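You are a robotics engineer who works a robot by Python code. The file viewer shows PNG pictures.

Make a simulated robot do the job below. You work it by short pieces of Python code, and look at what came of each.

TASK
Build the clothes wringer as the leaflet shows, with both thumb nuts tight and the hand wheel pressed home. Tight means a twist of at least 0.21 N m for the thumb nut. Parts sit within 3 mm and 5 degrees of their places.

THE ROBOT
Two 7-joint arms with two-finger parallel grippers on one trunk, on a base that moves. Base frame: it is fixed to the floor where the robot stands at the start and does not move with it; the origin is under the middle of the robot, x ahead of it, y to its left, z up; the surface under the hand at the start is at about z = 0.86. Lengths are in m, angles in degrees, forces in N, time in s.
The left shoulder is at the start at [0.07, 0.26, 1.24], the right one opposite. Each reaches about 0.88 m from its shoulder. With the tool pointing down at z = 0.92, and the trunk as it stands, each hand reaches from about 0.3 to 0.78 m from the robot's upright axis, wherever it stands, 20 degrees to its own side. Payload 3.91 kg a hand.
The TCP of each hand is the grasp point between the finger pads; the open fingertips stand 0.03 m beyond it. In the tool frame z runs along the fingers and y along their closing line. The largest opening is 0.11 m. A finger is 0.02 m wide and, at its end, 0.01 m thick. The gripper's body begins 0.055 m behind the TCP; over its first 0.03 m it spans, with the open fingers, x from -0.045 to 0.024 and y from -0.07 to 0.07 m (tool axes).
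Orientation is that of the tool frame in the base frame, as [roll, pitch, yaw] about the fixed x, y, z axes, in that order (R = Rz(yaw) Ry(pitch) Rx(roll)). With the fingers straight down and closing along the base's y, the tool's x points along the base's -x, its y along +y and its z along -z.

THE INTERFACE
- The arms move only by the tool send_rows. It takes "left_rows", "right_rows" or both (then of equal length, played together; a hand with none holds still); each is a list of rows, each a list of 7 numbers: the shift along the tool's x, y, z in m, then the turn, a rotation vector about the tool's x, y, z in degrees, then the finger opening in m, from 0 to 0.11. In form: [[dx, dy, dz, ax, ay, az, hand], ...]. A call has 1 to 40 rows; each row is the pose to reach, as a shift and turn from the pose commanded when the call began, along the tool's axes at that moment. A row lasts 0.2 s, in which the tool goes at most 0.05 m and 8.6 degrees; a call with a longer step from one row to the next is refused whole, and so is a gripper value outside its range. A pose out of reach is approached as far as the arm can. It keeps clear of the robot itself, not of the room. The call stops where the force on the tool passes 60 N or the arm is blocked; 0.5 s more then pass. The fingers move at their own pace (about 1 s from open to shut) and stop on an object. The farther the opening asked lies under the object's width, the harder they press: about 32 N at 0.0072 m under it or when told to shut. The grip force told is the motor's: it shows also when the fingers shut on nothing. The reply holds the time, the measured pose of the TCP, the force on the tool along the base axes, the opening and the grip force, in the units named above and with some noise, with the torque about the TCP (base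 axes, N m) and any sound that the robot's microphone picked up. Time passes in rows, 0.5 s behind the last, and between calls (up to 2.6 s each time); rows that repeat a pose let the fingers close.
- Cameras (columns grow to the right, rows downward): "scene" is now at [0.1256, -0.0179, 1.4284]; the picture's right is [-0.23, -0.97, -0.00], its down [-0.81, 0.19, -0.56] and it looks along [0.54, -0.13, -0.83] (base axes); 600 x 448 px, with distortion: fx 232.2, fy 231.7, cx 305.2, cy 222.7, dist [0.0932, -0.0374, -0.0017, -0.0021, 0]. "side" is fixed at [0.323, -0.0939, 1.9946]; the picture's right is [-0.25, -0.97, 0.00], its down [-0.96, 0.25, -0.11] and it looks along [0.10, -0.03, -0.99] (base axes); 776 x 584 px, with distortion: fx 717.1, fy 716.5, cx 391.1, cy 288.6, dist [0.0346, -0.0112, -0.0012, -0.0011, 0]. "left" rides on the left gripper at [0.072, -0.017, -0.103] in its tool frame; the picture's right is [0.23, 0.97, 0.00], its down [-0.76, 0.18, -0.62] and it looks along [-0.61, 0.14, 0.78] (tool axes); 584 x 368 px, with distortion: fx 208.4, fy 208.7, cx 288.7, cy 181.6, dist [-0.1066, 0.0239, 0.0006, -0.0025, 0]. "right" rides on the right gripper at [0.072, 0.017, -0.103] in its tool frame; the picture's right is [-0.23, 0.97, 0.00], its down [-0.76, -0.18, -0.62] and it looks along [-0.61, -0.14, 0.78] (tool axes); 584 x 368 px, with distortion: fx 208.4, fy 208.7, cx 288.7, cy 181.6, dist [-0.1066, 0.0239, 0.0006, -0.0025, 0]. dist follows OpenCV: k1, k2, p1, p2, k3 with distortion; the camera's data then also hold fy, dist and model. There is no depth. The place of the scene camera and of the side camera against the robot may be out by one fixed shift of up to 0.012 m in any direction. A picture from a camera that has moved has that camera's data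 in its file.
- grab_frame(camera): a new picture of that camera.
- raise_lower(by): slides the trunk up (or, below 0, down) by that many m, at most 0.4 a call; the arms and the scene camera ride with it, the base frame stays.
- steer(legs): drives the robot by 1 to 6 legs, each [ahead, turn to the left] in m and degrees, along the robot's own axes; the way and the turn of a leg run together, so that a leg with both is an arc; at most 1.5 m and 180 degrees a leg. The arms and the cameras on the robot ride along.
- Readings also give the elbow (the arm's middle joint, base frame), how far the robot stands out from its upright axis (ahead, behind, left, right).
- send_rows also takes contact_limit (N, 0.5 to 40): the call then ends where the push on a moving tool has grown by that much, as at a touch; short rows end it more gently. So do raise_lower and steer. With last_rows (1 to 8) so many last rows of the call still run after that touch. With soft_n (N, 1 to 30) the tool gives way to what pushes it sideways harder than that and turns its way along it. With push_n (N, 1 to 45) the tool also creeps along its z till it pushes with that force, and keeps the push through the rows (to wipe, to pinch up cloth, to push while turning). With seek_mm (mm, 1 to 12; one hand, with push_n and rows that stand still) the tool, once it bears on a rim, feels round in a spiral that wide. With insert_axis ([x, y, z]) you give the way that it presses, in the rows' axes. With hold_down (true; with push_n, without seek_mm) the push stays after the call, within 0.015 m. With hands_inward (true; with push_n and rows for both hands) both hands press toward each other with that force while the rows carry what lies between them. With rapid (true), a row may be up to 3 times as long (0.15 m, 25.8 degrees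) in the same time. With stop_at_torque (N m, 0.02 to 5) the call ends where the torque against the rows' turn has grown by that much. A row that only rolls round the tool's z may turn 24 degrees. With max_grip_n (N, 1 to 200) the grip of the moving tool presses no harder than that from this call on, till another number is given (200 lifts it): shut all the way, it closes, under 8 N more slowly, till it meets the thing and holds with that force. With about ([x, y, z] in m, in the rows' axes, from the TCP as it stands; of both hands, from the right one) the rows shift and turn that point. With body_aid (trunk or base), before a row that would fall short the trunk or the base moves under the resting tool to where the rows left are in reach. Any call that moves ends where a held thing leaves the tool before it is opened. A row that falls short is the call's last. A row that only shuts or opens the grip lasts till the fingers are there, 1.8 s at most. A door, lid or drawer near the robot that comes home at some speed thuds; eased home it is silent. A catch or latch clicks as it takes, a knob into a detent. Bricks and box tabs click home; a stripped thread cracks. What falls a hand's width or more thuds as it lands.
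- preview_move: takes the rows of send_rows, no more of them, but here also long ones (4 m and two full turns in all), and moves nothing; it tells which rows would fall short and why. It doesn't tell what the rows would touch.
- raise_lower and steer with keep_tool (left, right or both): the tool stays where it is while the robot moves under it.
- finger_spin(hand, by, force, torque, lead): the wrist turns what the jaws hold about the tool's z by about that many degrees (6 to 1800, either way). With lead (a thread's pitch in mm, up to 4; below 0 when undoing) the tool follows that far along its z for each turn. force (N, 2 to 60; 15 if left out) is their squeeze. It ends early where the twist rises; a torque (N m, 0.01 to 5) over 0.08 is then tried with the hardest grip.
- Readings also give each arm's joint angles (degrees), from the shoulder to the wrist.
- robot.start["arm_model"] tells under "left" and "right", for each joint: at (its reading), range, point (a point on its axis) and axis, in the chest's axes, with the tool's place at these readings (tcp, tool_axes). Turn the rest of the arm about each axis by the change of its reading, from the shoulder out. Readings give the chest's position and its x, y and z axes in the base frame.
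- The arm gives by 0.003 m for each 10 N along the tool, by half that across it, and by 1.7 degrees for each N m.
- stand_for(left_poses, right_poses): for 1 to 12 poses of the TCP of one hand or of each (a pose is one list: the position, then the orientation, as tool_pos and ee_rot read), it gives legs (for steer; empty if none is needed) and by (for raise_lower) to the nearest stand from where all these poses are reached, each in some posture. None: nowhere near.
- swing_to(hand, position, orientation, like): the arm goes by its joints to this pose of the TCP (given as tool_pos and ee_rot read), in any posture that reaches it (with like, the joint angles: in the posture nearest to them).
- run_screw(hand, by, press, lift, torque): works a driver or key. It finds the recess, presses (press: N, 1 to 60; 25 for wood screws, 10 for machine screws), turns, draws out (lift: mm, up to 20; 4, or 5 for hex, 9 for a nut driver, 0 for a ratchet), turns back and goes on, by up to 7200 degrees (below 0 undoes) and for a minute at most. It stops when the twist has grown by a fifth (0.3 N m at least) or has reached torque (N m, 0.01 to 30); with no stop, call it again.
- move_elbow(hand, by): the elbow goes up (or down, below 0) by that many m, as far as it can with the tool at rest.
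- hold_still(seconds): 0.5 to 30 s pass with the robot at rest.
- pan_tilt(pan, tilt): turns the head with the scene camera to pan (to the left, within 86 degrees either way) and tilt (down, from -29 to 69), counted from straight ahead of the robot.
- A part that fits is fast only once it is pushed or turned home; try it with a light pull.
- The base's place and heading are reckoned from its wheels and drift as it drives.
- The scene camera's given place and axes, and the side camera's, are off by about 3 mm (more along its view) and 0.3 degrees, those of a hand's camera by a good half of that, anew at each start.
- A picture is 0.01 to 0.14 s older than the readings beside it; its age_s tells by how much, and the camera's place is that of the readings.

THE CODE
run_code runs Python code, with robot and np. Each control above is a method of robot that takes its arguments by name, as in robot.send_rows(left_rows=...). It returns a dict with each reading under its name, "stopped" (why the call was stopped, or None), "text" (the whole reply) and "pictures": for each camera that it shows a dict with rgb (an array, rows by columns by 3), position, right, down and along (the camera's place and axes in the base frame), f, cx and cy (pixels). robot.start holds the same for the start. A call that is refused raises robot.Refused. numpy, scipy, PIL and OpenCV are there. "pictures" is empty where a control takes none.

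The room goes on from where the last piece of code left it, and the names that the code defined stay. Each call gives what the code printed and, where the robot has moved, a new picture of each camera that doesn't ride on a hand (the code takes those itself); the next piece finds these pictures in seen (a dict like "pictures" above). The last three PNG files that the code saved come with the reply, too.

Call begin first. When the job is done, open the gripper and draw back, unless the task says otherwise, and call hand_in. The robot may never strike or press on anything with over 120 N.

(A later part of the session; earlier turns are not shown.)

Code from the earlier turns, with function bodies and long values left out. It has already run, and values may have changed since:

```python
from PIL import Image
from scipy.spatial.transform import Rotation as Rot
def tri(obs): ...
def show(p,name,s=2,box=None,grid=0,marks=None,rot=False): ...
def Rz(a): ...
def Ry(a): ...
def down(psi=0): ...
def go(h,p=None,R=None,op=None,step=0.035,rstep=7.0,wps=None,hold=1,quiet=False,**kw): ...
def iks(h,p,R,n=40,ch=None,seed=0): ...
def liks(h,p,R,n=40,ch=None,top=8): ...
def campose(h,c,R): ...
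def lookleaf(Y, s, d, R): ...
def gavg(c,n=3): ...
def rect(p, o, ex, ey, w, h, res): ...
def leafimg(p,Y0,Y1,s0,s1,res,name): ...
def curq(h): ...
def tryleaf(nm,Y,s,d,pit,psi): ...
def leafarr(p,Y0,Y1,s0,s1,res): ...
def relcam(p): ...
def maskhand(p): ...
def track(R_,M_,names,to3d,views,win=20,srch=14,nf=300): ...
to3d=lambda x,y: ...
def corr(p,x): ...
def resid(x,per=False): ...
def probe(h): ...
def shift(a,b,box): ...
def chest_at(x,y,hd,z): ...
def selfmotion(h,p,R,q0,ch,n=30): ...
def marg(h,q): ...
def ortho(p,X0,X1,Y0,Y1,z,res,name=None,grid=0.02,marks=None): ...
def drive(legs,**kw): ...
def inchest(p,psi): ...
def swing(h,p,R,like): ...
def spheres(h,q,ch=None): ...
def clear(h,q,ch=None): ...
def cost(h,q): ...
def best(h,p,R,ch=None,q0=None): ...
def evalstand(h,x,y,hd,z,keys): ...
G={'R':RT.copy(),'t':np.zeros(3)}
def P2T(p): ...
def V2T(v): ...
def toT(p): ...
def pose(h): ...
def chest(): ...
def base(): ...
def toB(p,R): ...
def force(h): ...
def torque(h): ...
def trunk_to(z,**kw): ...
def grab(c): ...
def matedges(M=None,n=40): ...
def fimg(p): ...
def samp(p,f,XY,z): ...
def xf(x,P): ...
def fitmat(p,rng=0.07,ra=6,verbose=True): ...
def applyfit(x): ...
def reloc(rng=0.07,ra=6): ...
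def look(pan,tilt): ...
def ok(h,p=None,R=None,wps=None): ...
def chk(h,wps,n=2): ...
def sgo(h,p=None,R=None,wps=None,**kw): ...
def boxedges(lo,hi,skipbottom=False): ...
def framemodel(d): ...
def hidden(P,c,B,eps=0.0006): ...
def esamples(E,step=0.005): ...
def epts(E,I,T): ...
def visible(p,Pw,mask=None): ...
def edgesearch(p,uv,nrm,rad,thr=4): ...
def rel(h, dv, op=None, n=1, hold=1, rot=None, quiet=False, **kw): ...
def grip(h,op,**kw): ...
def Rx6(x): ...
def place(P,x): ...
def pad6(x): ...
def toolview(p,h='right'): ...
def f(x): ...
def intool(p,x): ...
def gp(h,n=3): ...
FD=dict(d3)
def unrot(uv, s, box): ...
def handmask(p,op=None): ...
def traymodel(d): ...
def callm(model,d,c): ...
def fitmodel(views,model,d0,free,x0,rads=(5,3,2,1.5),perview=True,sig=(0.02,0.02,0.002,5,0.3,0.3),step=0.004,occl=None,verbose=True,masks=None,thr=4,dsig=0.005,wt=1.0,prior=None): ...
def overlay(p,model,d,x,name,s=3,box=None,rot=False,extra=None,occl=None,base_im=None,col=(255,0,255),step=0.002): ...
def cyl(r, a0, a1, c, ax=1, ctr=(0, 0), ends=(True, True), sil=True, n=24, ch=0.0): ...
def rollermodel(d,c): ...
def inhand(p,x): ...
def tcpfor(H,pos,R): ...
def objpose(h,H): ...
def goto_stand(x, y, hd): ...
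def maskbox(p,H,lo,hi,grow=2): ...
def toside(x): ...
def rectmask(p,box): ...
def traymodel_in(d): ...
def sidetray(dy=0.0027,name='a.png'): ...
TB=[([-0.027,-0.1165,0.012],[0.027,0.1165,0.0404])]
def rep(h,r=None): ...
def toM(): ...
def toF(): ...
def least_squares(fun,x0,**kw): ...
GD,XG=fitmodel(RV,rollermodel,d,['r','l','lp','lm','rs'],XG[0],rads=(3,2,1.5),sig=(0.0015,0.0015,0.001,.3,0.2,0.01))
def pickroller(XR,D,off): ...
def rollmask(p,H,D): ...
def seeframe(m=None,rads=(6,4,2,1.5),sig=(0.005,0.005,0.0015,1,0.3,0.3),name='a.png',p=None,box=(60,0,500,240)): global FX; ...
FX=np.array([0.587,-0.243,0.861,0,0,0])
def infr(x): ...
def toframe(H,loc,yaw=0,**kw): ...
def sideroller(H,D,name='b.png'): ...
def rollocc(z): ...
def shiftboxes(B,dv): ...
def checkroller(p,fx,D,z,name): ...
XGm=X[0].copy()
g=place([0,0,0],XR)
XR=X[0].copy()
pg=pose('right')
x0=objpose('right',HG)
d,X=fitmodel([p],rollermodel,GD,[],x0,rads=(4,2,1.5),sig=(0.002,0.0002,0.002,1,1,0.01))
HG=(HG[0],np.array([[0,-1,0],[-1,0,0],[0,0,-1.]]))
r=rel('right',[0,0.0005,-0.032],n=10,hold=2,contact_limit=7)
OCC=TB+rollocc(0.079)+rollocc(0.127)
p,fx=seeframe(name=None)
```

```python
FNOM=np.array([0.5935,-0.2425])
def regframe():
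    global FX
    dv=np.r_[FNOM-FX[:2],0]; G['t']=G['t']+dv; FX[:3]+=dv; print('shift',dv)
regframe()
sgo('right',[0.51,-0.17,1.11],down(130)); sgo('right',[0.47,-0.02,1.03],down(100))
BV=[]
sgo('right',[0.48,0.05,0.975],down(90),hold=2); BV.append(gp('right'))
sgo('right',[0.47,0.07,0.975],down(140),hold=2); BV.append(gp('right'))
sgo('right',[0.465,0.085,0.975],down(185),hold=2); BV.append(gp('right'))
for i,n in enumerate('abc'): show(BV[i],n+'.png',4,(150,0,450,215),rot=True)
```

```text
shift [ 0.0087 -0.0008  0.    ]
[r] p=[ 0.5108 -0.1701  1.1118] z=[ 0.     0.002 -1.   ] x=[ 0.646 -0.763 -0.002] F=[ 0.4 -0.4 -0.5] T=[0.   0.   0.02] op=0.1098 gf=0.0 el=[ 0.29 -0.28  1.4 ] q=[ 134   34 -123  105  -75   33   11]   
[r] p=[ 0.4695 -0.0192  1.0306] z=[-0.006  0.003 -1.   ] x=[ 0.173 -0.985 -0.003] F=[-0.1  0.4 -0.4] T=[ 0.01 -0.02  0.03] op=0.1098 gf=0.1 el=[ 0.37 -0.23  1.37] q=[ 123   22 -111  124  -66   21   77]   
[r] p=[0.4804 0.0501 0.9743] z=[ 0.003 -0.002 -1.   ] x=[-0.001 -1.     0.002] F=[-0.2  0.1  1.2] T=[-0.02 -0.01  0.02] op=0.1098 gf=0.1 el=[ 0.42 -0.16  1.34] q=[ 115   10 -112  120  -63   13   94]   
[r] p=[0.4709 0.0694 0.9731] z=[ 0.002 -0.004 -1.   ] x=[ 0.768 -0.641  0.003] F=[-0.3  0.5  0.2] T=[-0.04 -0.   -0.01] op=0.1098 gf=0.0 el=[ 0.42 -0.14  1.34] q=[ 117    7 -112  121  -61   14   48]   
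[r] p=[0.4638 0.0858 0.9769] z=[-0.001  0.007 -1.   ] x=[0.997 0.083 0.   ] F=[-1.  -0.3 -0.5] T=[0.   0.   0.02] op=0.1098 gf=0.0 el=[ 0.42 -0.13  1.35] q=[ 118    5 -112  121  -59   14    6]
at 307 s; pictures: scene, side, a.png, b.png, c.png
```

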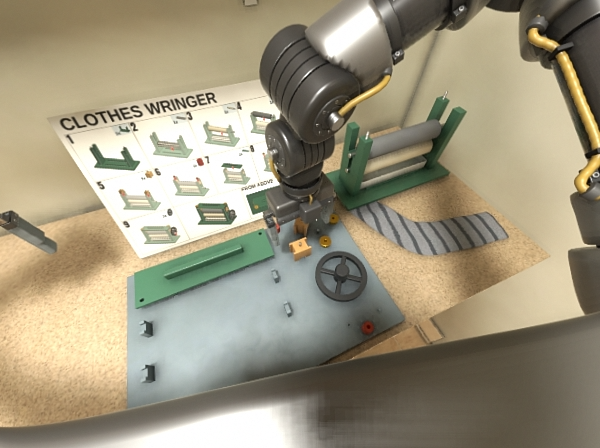

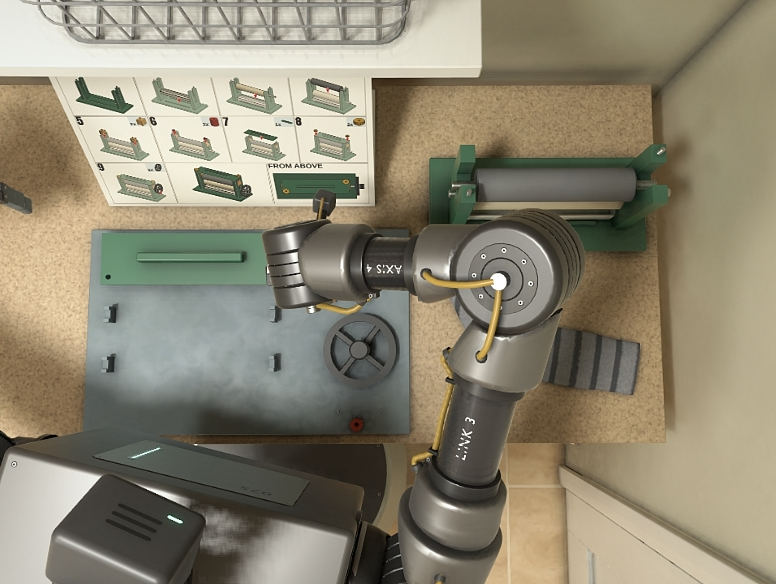

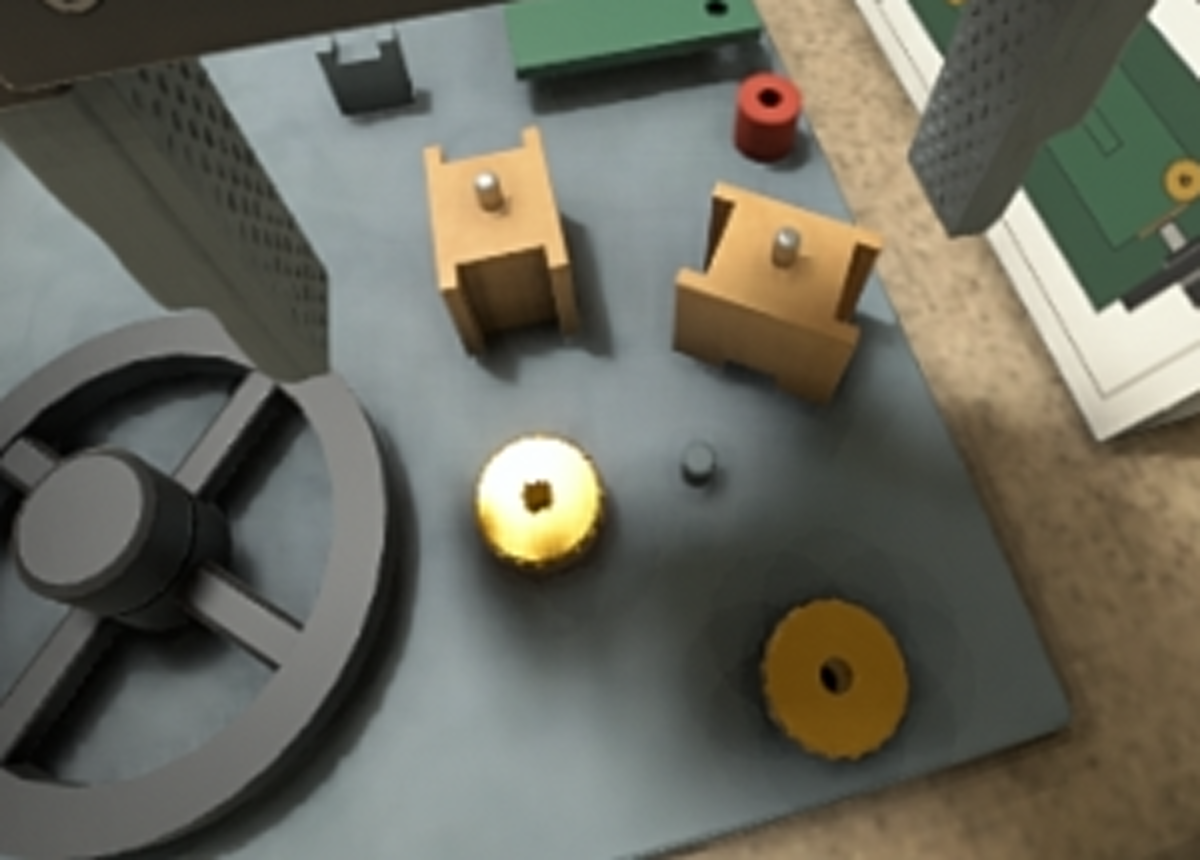

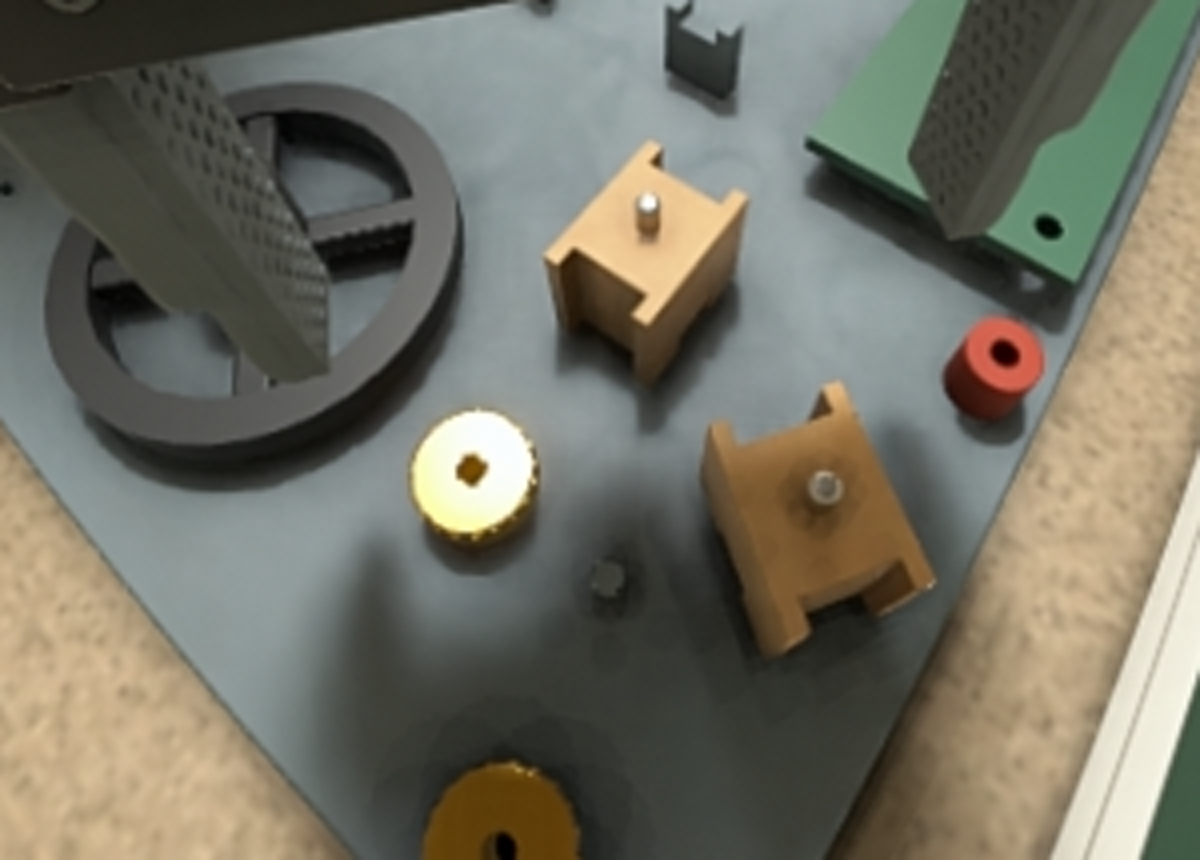

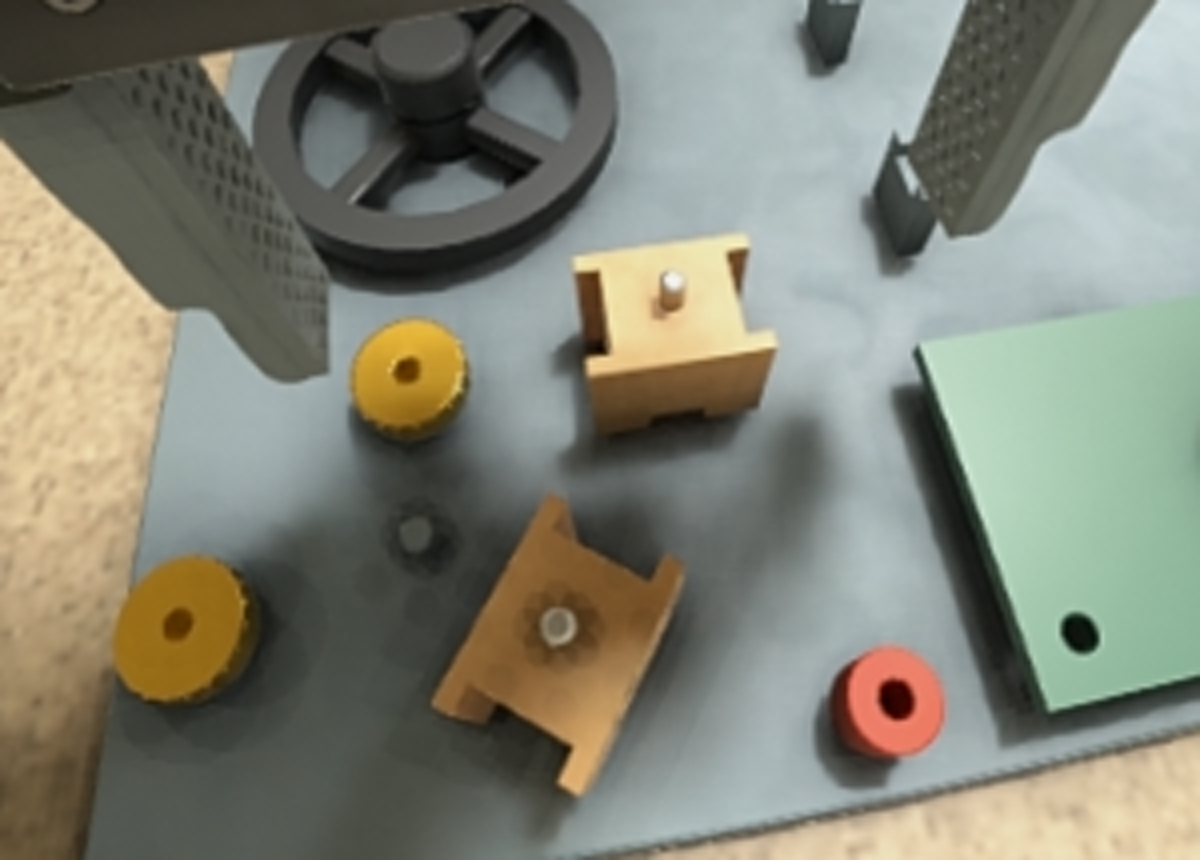

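```python
bx=(150,0,450,215); U=lambda uv:unrot(uv,4,bx)
for nm,pts in {'pin1':[(485,182),(648,203),(672,281)],'pin2':[(787,240),(825,486),(559,626)],'nut1':[(538,494),(470,468),(405,369)],'nut2':[(835,675),(503,850),(178,622)],'buf':[(769,96),(1005,352),(896,699)],'b1corner':[(441,283),(545,257),(572,260)],'b1foot':[(472,355),(568,332)],'platehole':[(716,7),(1047,226),(1080,632)]}.items():
    print(nm,tri([(BV[i],U(uv)) for i,uv in enumerate(pts)]))
def blockmodel(d,cc):
    a,b,c,g,h=d['a'],d['b'],d['c'],d['g'],d['h']
    q=[(a,b),(a,g),(c,g),(c,-g),(a,-g),(a,-b)]; prof=q+[(-x,-y) for x,y in q]; E=[]
    for i in range(12):
        (x0,y0),(x1,y1)=prof[i],prof[(i+1)%12]
        E.append((np.array([x0,y0,h]),np.array([x1,y1,h])))
        if abs(x0)==a: E.append((np.array([x0,y0,0.0]),np.array([x0,y0,h])))
    for sy in (1,-1):
        for sx in (1,-1): E.append((np.array([sx*a,sy*b,0.]),np.array([sx*0.008,sy*b,0.])))
    B=[([-c,-b,0],[c,b,h]),([-a,g,0],[a,b,h]),([-a,-b,0],[a,-g,h]),([-.003,-.003,h],[.003,.003,h+.01])]
    return E,B
BD=dict(a=0.0215,b=0.016,c=0.015,g=0.011,h=0.034)
```

```text
pin1 (array([0.4531, 0.0946, 0.9147]), [array([-0.1,  0.1]), array([0.6, 0.5]), array([-0. , -0.8])])
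pin2 (array([0.5176, 0.0636, 0.9144]), [array([-0.1,  0.1]), array([0.7, 0.4]), array([-0. , -0.7])])
nut1 (array([0.4525, 0.0294, 0.8852]), [array([-0.1, -0.1]), array([0.3, 0.7]), array([ 0.2, -0.6])])
nut2 (array([ 0.5045, -0.019 ,  0.8842]), [array([-0.3,  0.3]), array([1.3, 0.8]), array([ 0. , -1.1])])
buf (array([0.5375, 0.1257, 0.8885]), [array([-0.1, -0.1]), array([0.4, 0.6]), array([ 0. , -0.8])])
b1corner (array([0.4399, 0.0733, 0.9071]), [array([-0.7, -0.8]), array([0.1, 1.3]), array([ 0. , -0.3])])
b1foot (array([0.4396, 0.0767, 0.8593]), [array([-0.5, -0.6]), array([-0.1,  0.8])])
platehole (array([0.533 , 0.1675, 0.8874]), [array([0.2, 0. ]), array([0.3, 0.5]), array([ 0.2, -1.1])])
at 307 s; pictures: none, as the robot has not moved
```

```python
BD['h']=0.039
d,X=fitmodel(BV,blockmodel,BD,['h'],[0.4535,0.0946,0.866,90],rads=(4,3),perview=False,sig=(0.003,0.003,0.001,3,0.1,0.1),step=0.002)
BD,XB1=fitmodel(BV,blockmodel,d,['a','b','c','g','h'],X[0],rads=(2,1.5,1),sig=(0.001,0.001,0.0007,.5,0.2,0.2),step=0.002)
d,X=fitmodel(BV,blockmodel,BD,[],[0.518,0.0636,0.866,-33],rads=(5,3,2),perview=False,sig=(0.003,0.003,0.001,5,0.1,0.1),step=0.002)
BD2,XB2=fitmodel(BV,blockmodel,d,['a','b','c','g','h'],X[0],rads=(2,1.5,1),sig=(0.001,0.001,0.0007,.5,0.2,0.2),step=0.002)
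for i,n in ((0,'a'),(2,'b')):
    bx=(230,10,380,190); im=overlay(BV[i],blockmodel,BD,XB1[i],None,6,box=bx,step=0.0015); overlay(BV[i],blockmodel,BD2,XB2[i],n+'.png',6,box=bx,base_im=im,rot=True,step=0.0015)
```

```text
{'h': 38.3} n [164, 183, 184] mad 0.49 [[ 0.4527  0.095   0.8661 91.065  -0.0033  0.0003]]
{'a': 21.2, 'b': 15.1, 'c': 15.2, 'g': 10.7, 'h': 38.2} n [175, 167, 203] mad 0.13 
[[ 0.4533  0.0955  0.8661 91.1478 -0.0449  0.0117]
 [ 0.4536  0.095   0.8659 90.9234 -0.0056 -0.0186]
 [ 0.4521  0.0949  0.8665 90.7592 -0.0118 -0.0164]]
{} n [196, 192, 160] mad 0.36 [[  0.5179   0.0637   0.8674 -35.0737  -0.0031  -0.0169]]
{'a': 21.1, 'b': 15.0, 'c': 15.1, 'g': 10.8, 'h': 38.2} n [186, 172, 137] mad 0.14 
[[  0.5179   0.0638   0.8674 -35.0515  -0.0023  -0.0939]
 [  0.5184   0.0634   0.8671 -35.0053   0.0369  -0.0078]
 [  0.5171   0.0636   0.8676 -35.0567   0.0765  -0.007 ]]
at 307 s; pictures: a.png, b.png
```

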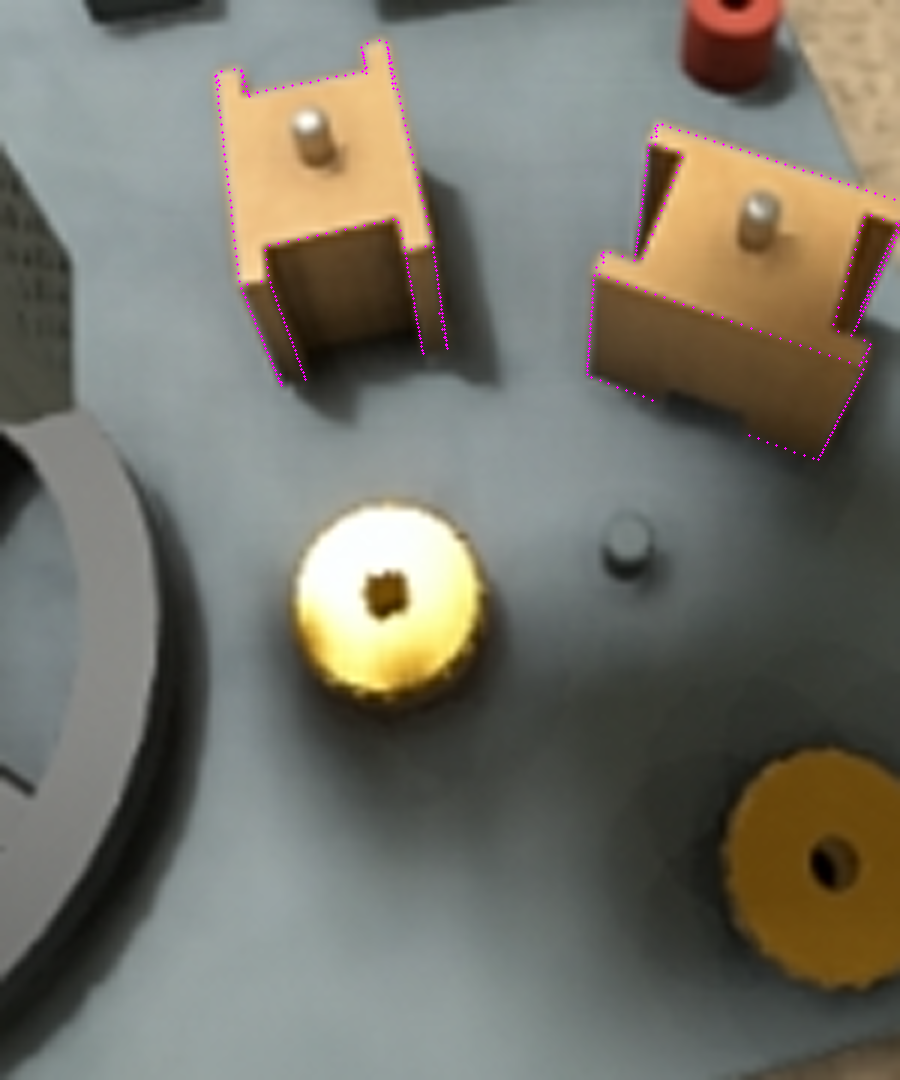

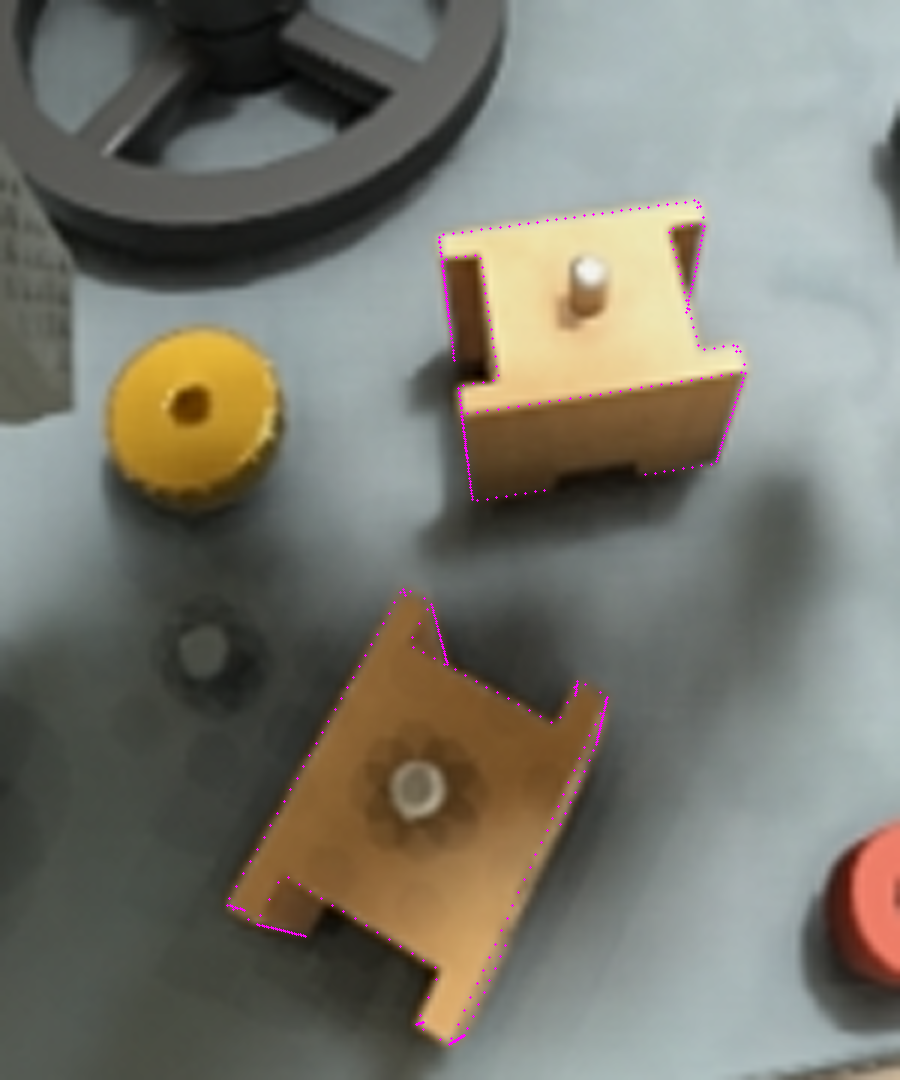

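```python
BD={k:(BD[k]+BD2[k])/2 for k in BD}
def tilt(psi,a): return down(psi)@Ry(a)
b=base()
KB={'L':([0.588,-0.113,1.115],tilt(180,15)),'Llow':([0.588,-0.113,1.04],tilt(180,15)),'R':([0.588,-0.372,1.115],tilt(180,15)),'Rlow':([0.588,-0.372,1.04],tilt(180,15))}
evalstand('right',b[0],b[1],b[2],1.18,KB)
def pickblock(XB,psi,ang=15,depth=0.0095):
    XB=XB.copy(); XB[4:]=0
    def target(XB,dz=0):
        R=tilt(XB[3]+psi,ang); return place([0,0,BD['h']-depth+dz],XB)-0.03*R[:,2],R
    p,R=target(XB,0.04); sgo('right',p,R,op=0.048,hold=2)
    v=gp('right'); d,X=fitmodel([v],blockmodel,BD,[],XB,rads=(4,2,1),sig=(0.003,0.003,0.0007,2,0.2,0.2),step=0.002); XB=X[0].copy(); XB[4:]=0
    p,R=target(XB); r=go('right',p,R,contact_limit=5,hold=2); assert not r['stopped']
    grip('right',0.0); pg=pose('right'); H=(pg[1].T@(XB[:3]-pg[0]),pg[1].T@Rx6(XB))
    rel('right',[0,0,0.04],n=4,hold=3)
    return H
def refit_inhand(H,model,D,name,sig=(0.0015,0.0015,0.0007,1,1,1),rads=(4,2,1),s=8,step=0.0015):
    v=gp('right',4); x0=objpose('right',H); d,X=fitmodel([v],model,D,[],x0,rads=rads,sig=sig,step=step)
    overlay(v,model,D,X[0],name,s,rot=True,step=0.0015); H2=inhand(v,X[0]); print('in hand',H2[0],'change',(X[0]-x0)); return H2
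HB=pickblock(XB1.mean(0),0)
HB=refit_inhand(HB,blockmodel,BD,'a.png')
```

```text
stand right 0.08993981710864764 0.22887842182861673 -14.242972726135193 1.18
   L [ 131.   27. -119.  102.  -65.   21.  -30.] m 19 el [ 0.32 -0.25  1.4 ] wall 0.163 0.141 shelf 0.035 0.028
   Llow [ 121.   29. -116.  105.  -65.   10.  -28.] m 19 el [ 0.35 -0.27  1.34] wall 0.143 0.126 shelf 0.08 0.075
   R [ 128.   41. -129.   69.  -72.   28.  -78.] m 12 el [ 0.28 -0.32  1.35] wall 0.031 0.031 shelf 0.201 0.198
   Rlow [ 118.   46. -122.   74.  -70.   18.  -76.] m 14 el [ 0.28 -0.35  1.3 ] wall 0.031 0.031 shelf 0.234 0.231
[r] p=[0.4536 0.1024 0.9644] z=[ 0.005 -0.259 -0.966] x=[ 0.013 -0.966  0.259] F=[ 1.2 -0.2  0.1] T=[ 0.01 -0.03 -0.01] op=0.0483 gf=0.0 el=[ 0.44 -0.04  1.34] q=[ 117   -9 -111  117  -71   18  106]   
{} n [159] mad 0.18 [[ 0.4539  0.0951  0.8666 90.8571 -0.0014  0.0259]]
[r] p=[0.4543 0.1026 0.9229] z=[ 0.006 -0.259 -0.966] x=[ 0.014 -0.966  0.259] F=[0.1 0.8 1.1] T=[-0.02 -0.01  0.03] op=0.0483 gf=0.1 el=[ 0.45 -0.03  1.31] q=[ 112  -11 -115  115  -69   12  106]   
[r] p=[0.4538 0.1027 0.9232] z=[ 0.006 -0.259 -0.966] x=[ 0.014 -0.966  0.259] F=[-0.3  0.4  0.2] T=[ 0.01  0.01 -0.01] op=0.0291 gf=32.1 el=[ 0.45 -0.03  1.31] q=[ 112  -11 -115  115  -69   12  106]   
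[r] p=[0.4535 0.1017 0.9643] z=[ 0.006 -0.259 -0.966] x=[ 0.014 -0.966  0.259] F=[-0.6  0.8  0. ] T=[-0.01 -0.02 -0.03] op=0.0291 gf=32.0 el=[ 0.44 -0.04  1.34] q=[ 117   -9 -111  117  -71   17  106]   
{} n [162] mad 0.16 [[ 0.454   0.0931  0.9081 90.9506 -0.0647  0.2165]]
in hand [-0.0062 -0.0003  0.0565] change [ 0.0004 -0.0011  0.0004  0.0935 -0.0647  0.2165]
at 315 s; pictures: scene, side, a.png
```

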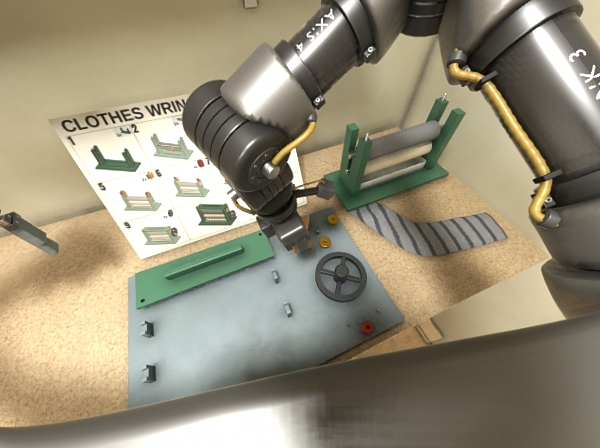

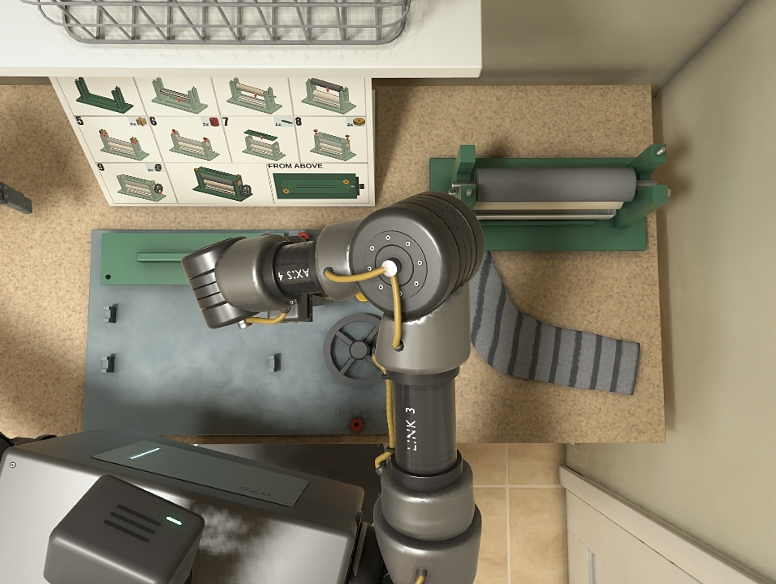

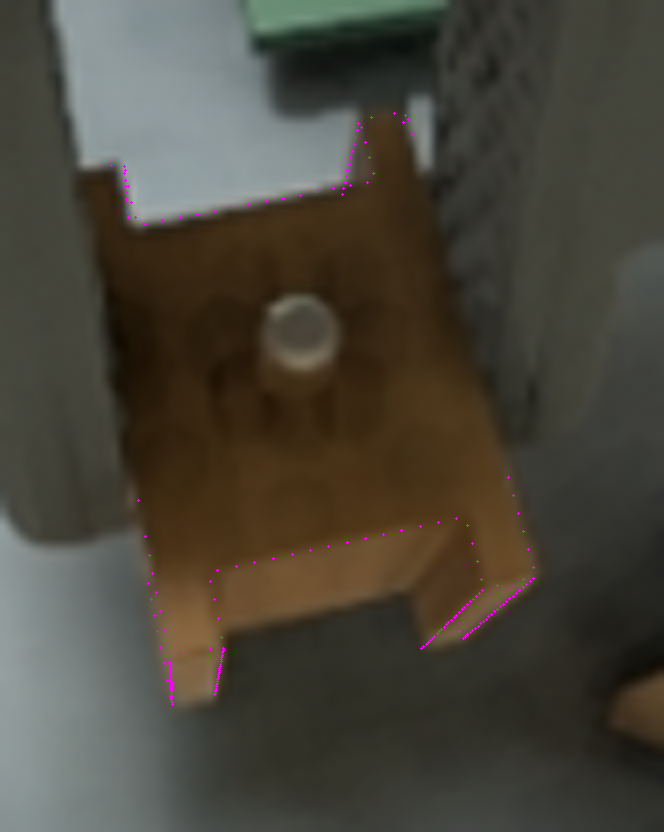

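```python
YP=(FD['yi']+FD['yo'])/2
def blockmask(p,H): return maskbox(p,H,[-0.0215,-0.0155,0],[0.0215,0.0155,0.039],2)
def sto(H,loc,yaw=0,**kw):
    p,R=tcpfor(H,place(loc,FX),Rz(FX[3]+yaw)); return sgo('right',p,R,**kw)
sgo('right',wps=[([0.45,0.02,1.06],None),([0.47,-0.12,1.12],tilt(140,15))])
sto(HB,[-0.03,0.06,0.21],180)
sto(HB,[0,0.085,0.197],180,hold=2)
p,fx=seeframe(lambda p:blockmask(p,HB),rads=(8,5,3,1.5)); print(infr(objpose('right',HB)))
```

```text
[r] p=[ 0.473  -0.1202  1.1187] z=[ 0.196 -0.169 -0.966] x=[ 0.743 -0.618  0.259] F=[ 0.7 -0.1 -0.7] T=[0.01 0.   0.01] op=0.0291 gf=32.2 el=[ 0.27 -0.26  1.43] q=[ 140   30 -118  127  -72   21   26]   
[r] p=[ 0.5543 -0.1811  1.1256] z=[ 0.257 -0.002 -0.966] x=[ 0.966 -0.002  0.257] F=[ 0.5 -0.9 -0.7] T=[-0.02  0.    0.04] op=0.0291 gf=31.9 el=[ 0.27 -0.29  1.4 ] q=[ 136   36 -124  106  -66   22  -37]   
[r] p=[ 0.5851 -0.1573  1.1118] z=[ 0.255  0.006 -0.967] x=[ 0.967 -0.004  0.255] F=[0.  0.  0.3] T=[-0.01  0.01  0.01] op=0.0291 gf=31.9 el=[ 0.3  -0.27  1.4 ] q=[ 133   31 -124  101  -63   21  -35]   
{} n [412] mad 0.15 [[ 0.5941 -0.2424  0.8594  0.014   0.3747  0.1882]]
[ -0.0005   0.0858   0.1962 179.913   -0.3551   0.0171]
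at 322 s; pictures: scene, side, a.png
```

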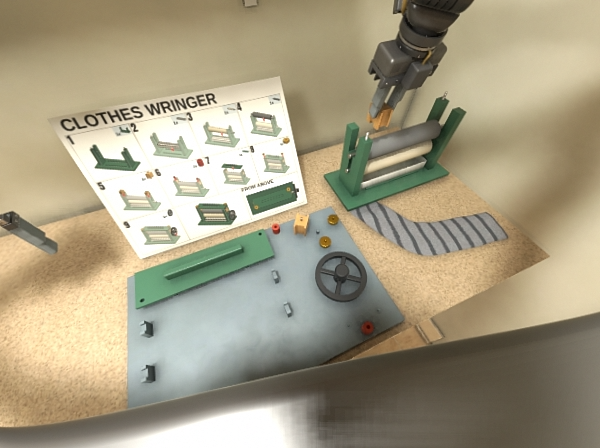

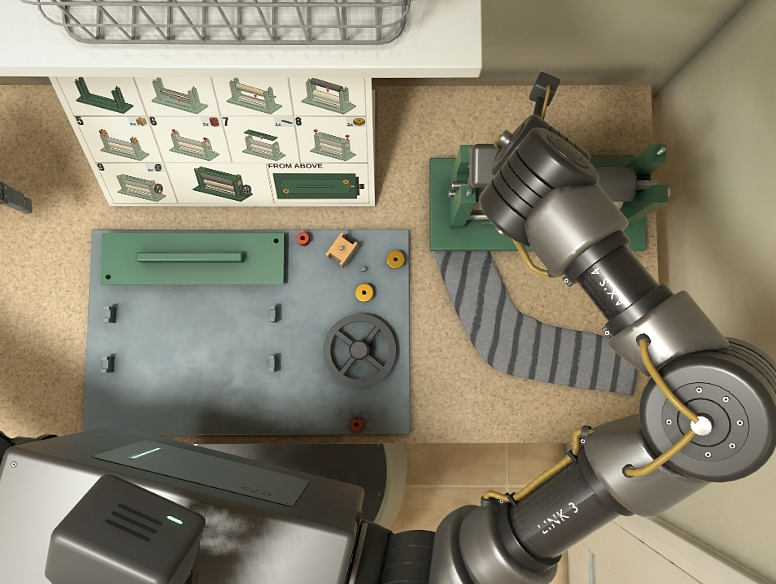

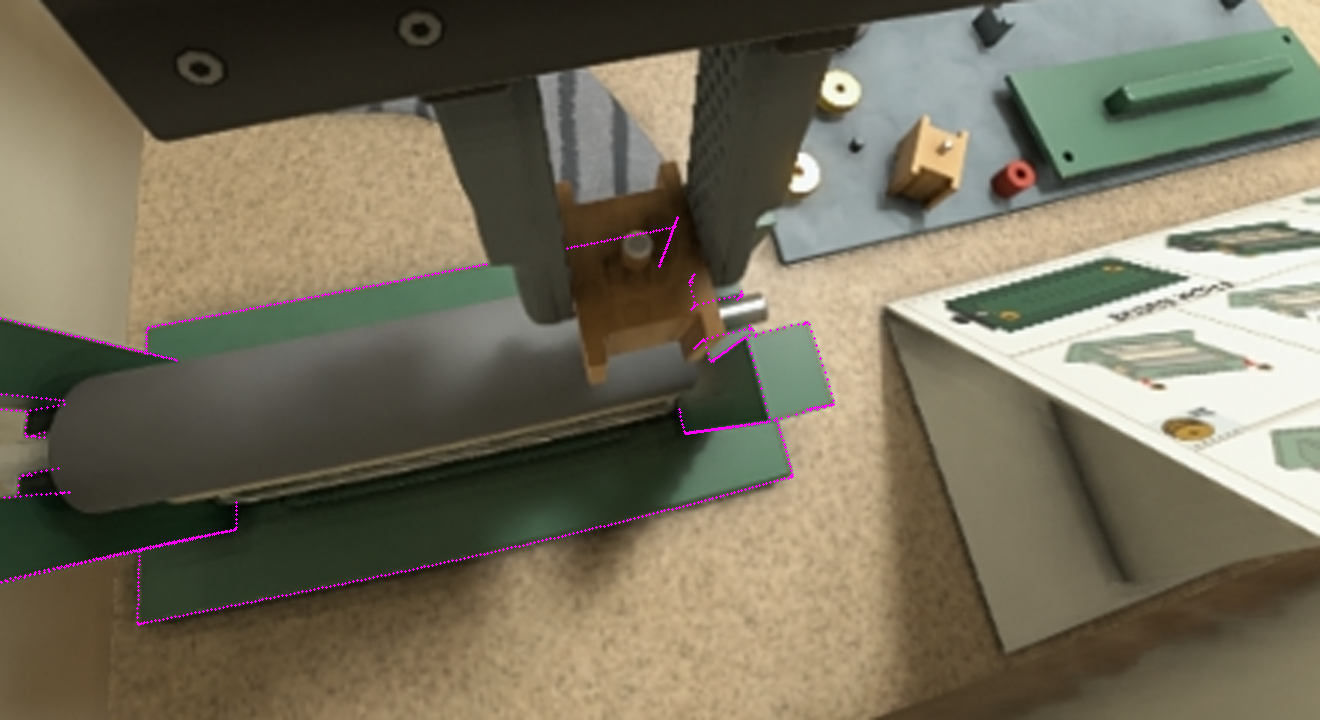

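```python
def relpose(H,fx,h='right'):
    t,R=pose(h); Rf=Rx6(fx); e=Rot.from_matrix(Rf.T@R@H[1]).as_euler('ZXY',degrees=True)
    return np.r_[Rf.T@(t+R@H[0]-fx[:3]),e]
def tofx(H,fx,loc,yaw=0,keeprot=False,**kw):
    Ro=Rx6(fx)@Rz(yaw)
    if keeprot: Ro=pose('right')[1]@H[1]
    p,R=tcpfor(H,place(loc,fx),Ro); return go('right',p,R,**kw)
def align(H,mask,loc,yaw,tol=0.0004,n=4,name='a.png',box=(200,30,380,190),model=None,D=None,s=6,**kw):
    for i in range(n):
        p,fx=seeframe(mask,rads=(4,2,1.2),name=None); rp=relpose(H,fx); e=rp[:3]-np.array(loc); print('  err mm',np.round(e*1000,2),'ang',np.round(rp[3:]-[yaw if rp[3]*yaw>=0 else -yaw,0,0],2))
        if np.abs(e[:2]).max()<tol or i==n-1: break
        tofx(H,fx,loc,yaw,keeprot=(i>0),hold=2,quiet=True,**kw)
    im=overlay(p,framemodel,FD,fx,None,s,box=box,occl=OCC)
    if model is not None: overlay(p,model,D,objpose('right',H),None,s,box=box,base_im=im,col=(0,255,255),step=0.0015)
    Image.fromarray(np.ascontiguousarray(im[::-1,::-1])).save(name)
    return p,fx,e
tofx(HB,fx,[0,YP,0.192],180,hold=2,contact_limit=4)
p,fx,e=align(HB,lambda p:blockmask(p,HB),[0,YP,0.190],180,model=blockmodel,D=BD)
```

```text
[r] p=[ 0.5848 -0.1151  1.1099] z=[ 0.247  0.007 -0.969] x=[ 0.969 -0.006  0.247] F=[-0.8 -0.2  0. ] T=[0.01 0.   0.01] op=0.0291 gf=32.4 el=[ 0.32 -0.26  1.4 ] q=[ 132   27 -121  103  -63   21  -29] {'shelf': 0.039}  
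{} n [319] mad 0.16 [[ 0.5931 -0.2432  0.8603 -0.0745  0.3786  0.2045]]
  err mm [-1.26  0.81  2.45] ang [-0.08 -0.08 -0.28]
{} n [320] mad 0.16 [[ 0.5937 -0.244   0.8607 -0.1209  0.4087  0.0539]]
  err mm [-0.44 -0.64 -0.17] ang [-0.08  0.15  0.17]
{} n [319] mad 0.13 [[ 0.5941 -0.2445  0.8604 -0.0988  0.4169  0.0443]]
  err mm [ 0.38  0.64 -0.33] ang [-0.1   0.16  0.16]
{} n [324] mad 0.14 [[ 0.595  -0.244   0.8587 -0.1261  0.4418  0.053 ]]
  err mm [ 0.02 -0.32  0.25] ang [-0.07  0.18  0.17]
at 326 s; pictures: scene, side, a.png
```

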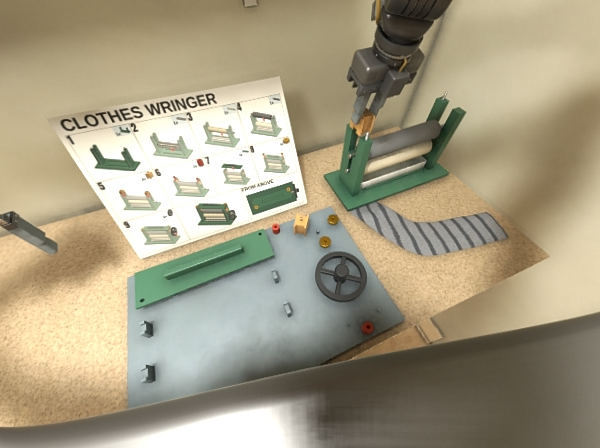

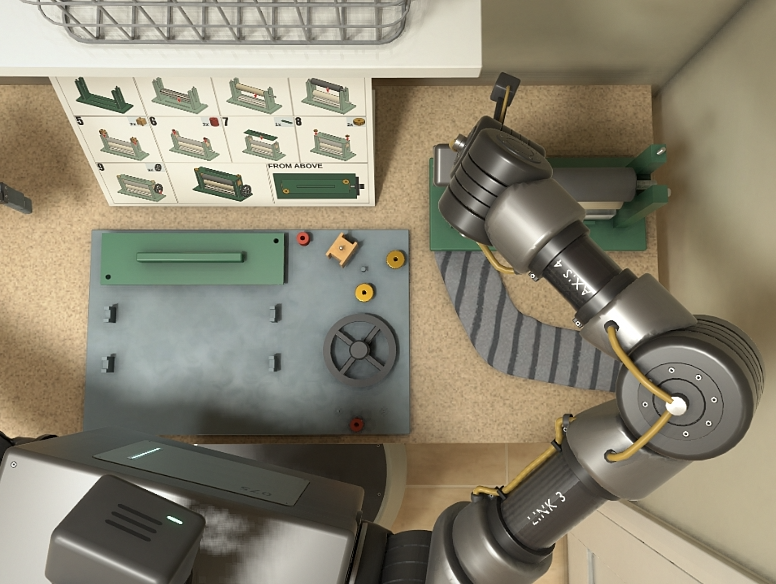

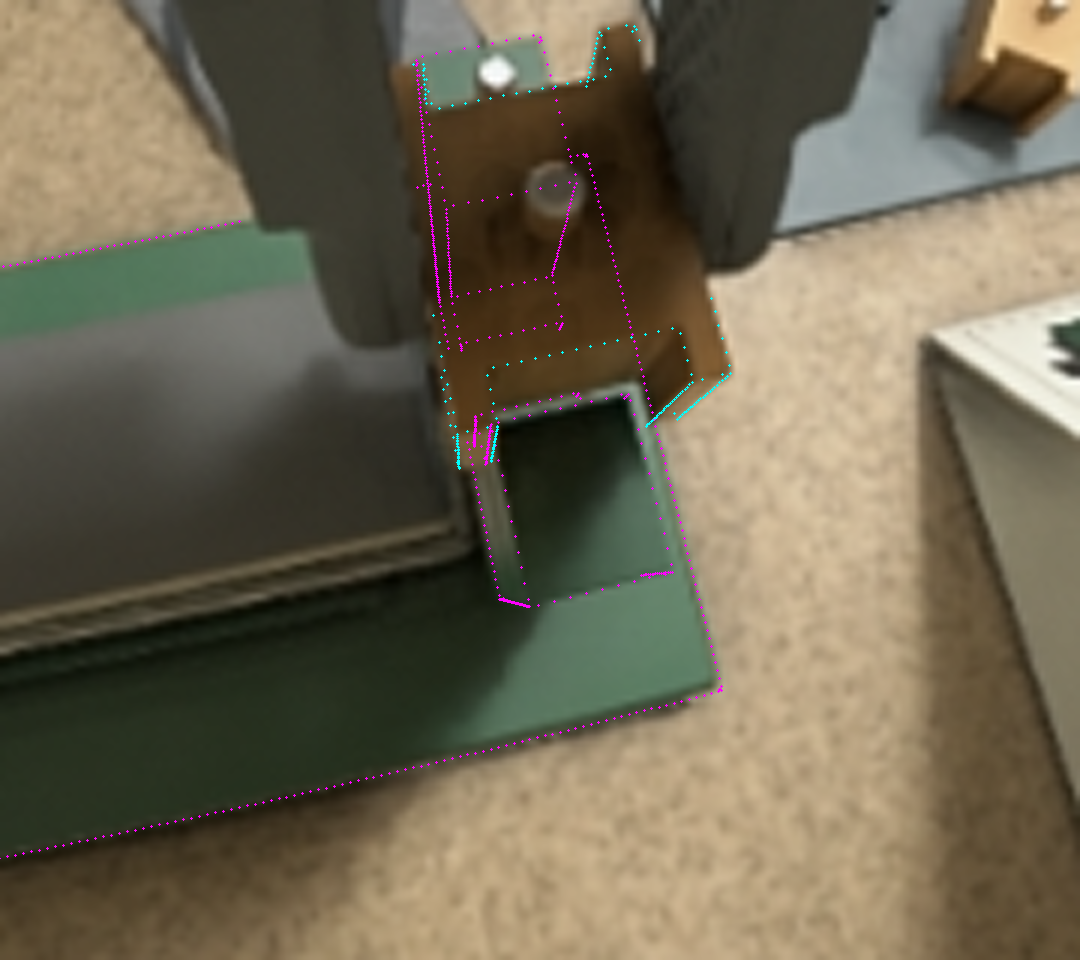

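```python
r=rel('right',[0,0,-0.012],n=6,hold=1,contact_limit=4); print(relpose(HB,fx))
if not r['stopped']:
    r=rel('right',[0,0,-0.058],n=12,hold=1,contact_limit=5); print(relpose(HB,fx))
p,fx=seeframe(lambda p:blockmask(p,HB),rads=(4,2,1.2),name=None); print(relpose(HB,fx))
bx=(200,30,380,190); im=overlay(p,framemodel,FD,fx,None,6,box=bx,occl=OCC); overlay(p,blockmodel,BD,objpose('right',HB),'a.png',6,box=bx,base_im=im,col=(0,255,255),rot=True);
```

```text
[r] p=[ 0.5848 -0.1172  1.1004] z=[ 0.259  0.002 -0.966] x=[ 0.966 -0.006  0.259] F=[ 0.1  2.1 -0.3] T=[ 0.07 -0.03 -0.02] op=0.0291 gf=32.8 el=[ 0.32 -0.26  1.4 ] q=[ 131   28 -121  104  -63   19  -28] {'shelf': 0.045} STOP:stopped in row 6 (right hand): the force on the tool changed by as much as was asked; the commanded pose now l 
[ -0.002    0.1285   0.1846 179.9023   0.2804   0.2704]
{} n [313] mad 0.15 [[ 0.592  -0.2447  0.8597 -0.1317  0.3115  0.2749]]
[  0.0003   0.1288   0.1838 179.9075   0.1498   0.492 ]
at 328 s; pictures: scene, side, a.png
```

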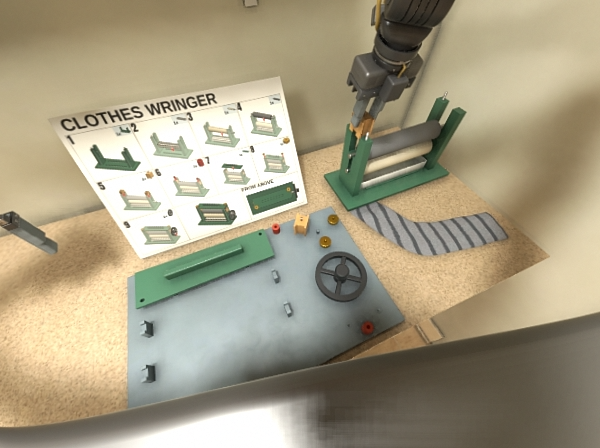

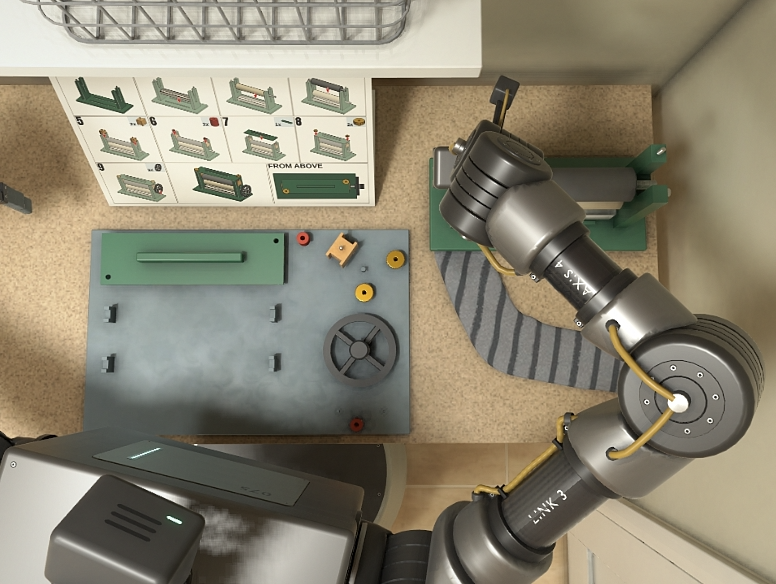

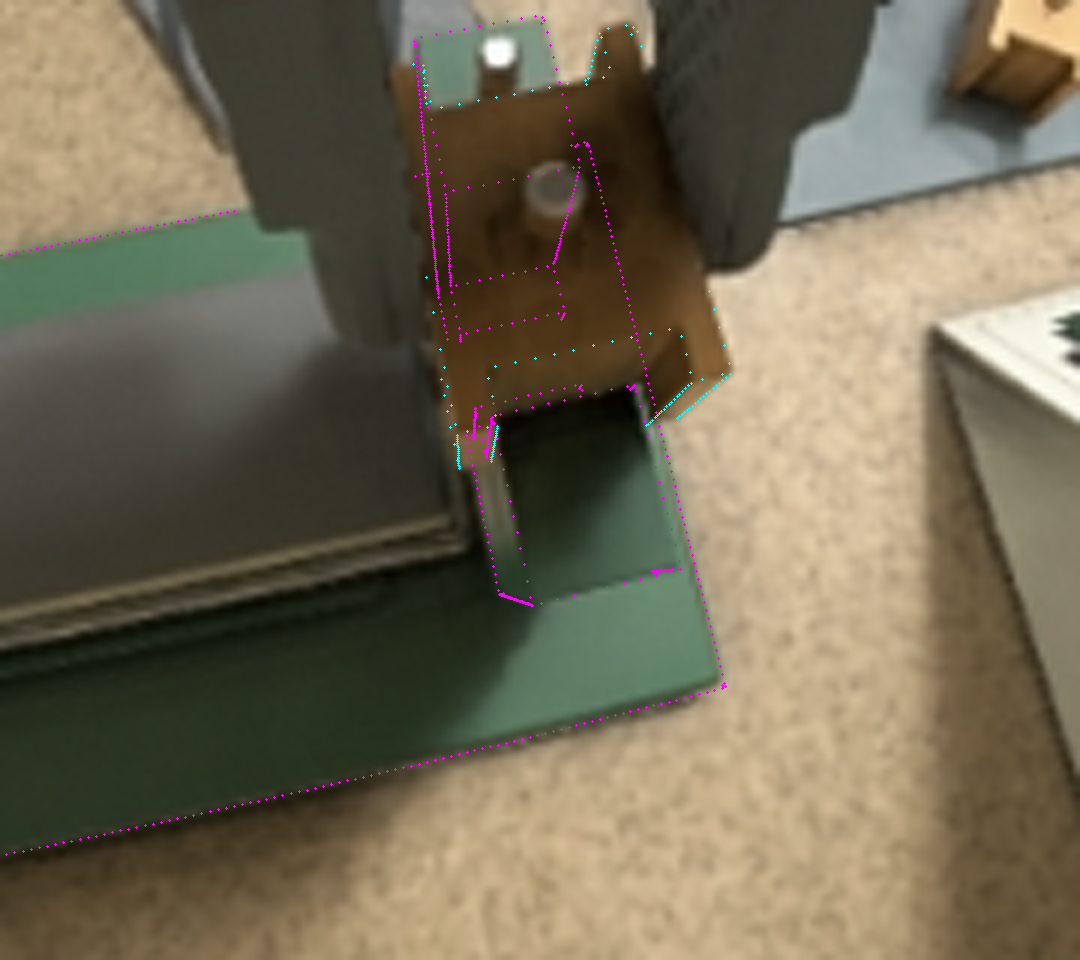

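```python
for i in range(3):
    F=force('right'); dv=np.clip(F[:2]*0.00025,-0.0007,0.0007)
    rel('right',[dv[0],dv[1],-0.002],n=2,hold=3)
    if force('right')[2]>5: break
p,fx=seeframe(lambda p:blockmask(p,HB),rads=(4,2,1.2),name=None); print(relpose(HB,fx))
```

```text
[r] p=[ 0.5848 -0.1171  1.1003] z=[ 0.259 -0.    -0.966] x=[ 0.966 -0.007  0.259] F=[ 0.2 -0.7  5.9] T=[-0.03 -0.16 -0.05] op=0.0291 gf=32.3 el=[ 0.33 -0.26  1.4 ] q=[ 131   28 -121  104  -63   19  -28] {'shelf': 0.044}  
{} n [317] mad 0.15 [[ 0.592  -0.2446  0.8598 -0.1838  0.3106  0.2234]]
[  0.0003   0.1288   0.1836 179.8335   0.2453   0.4408]
at 329 s; pictures: scene, side
```

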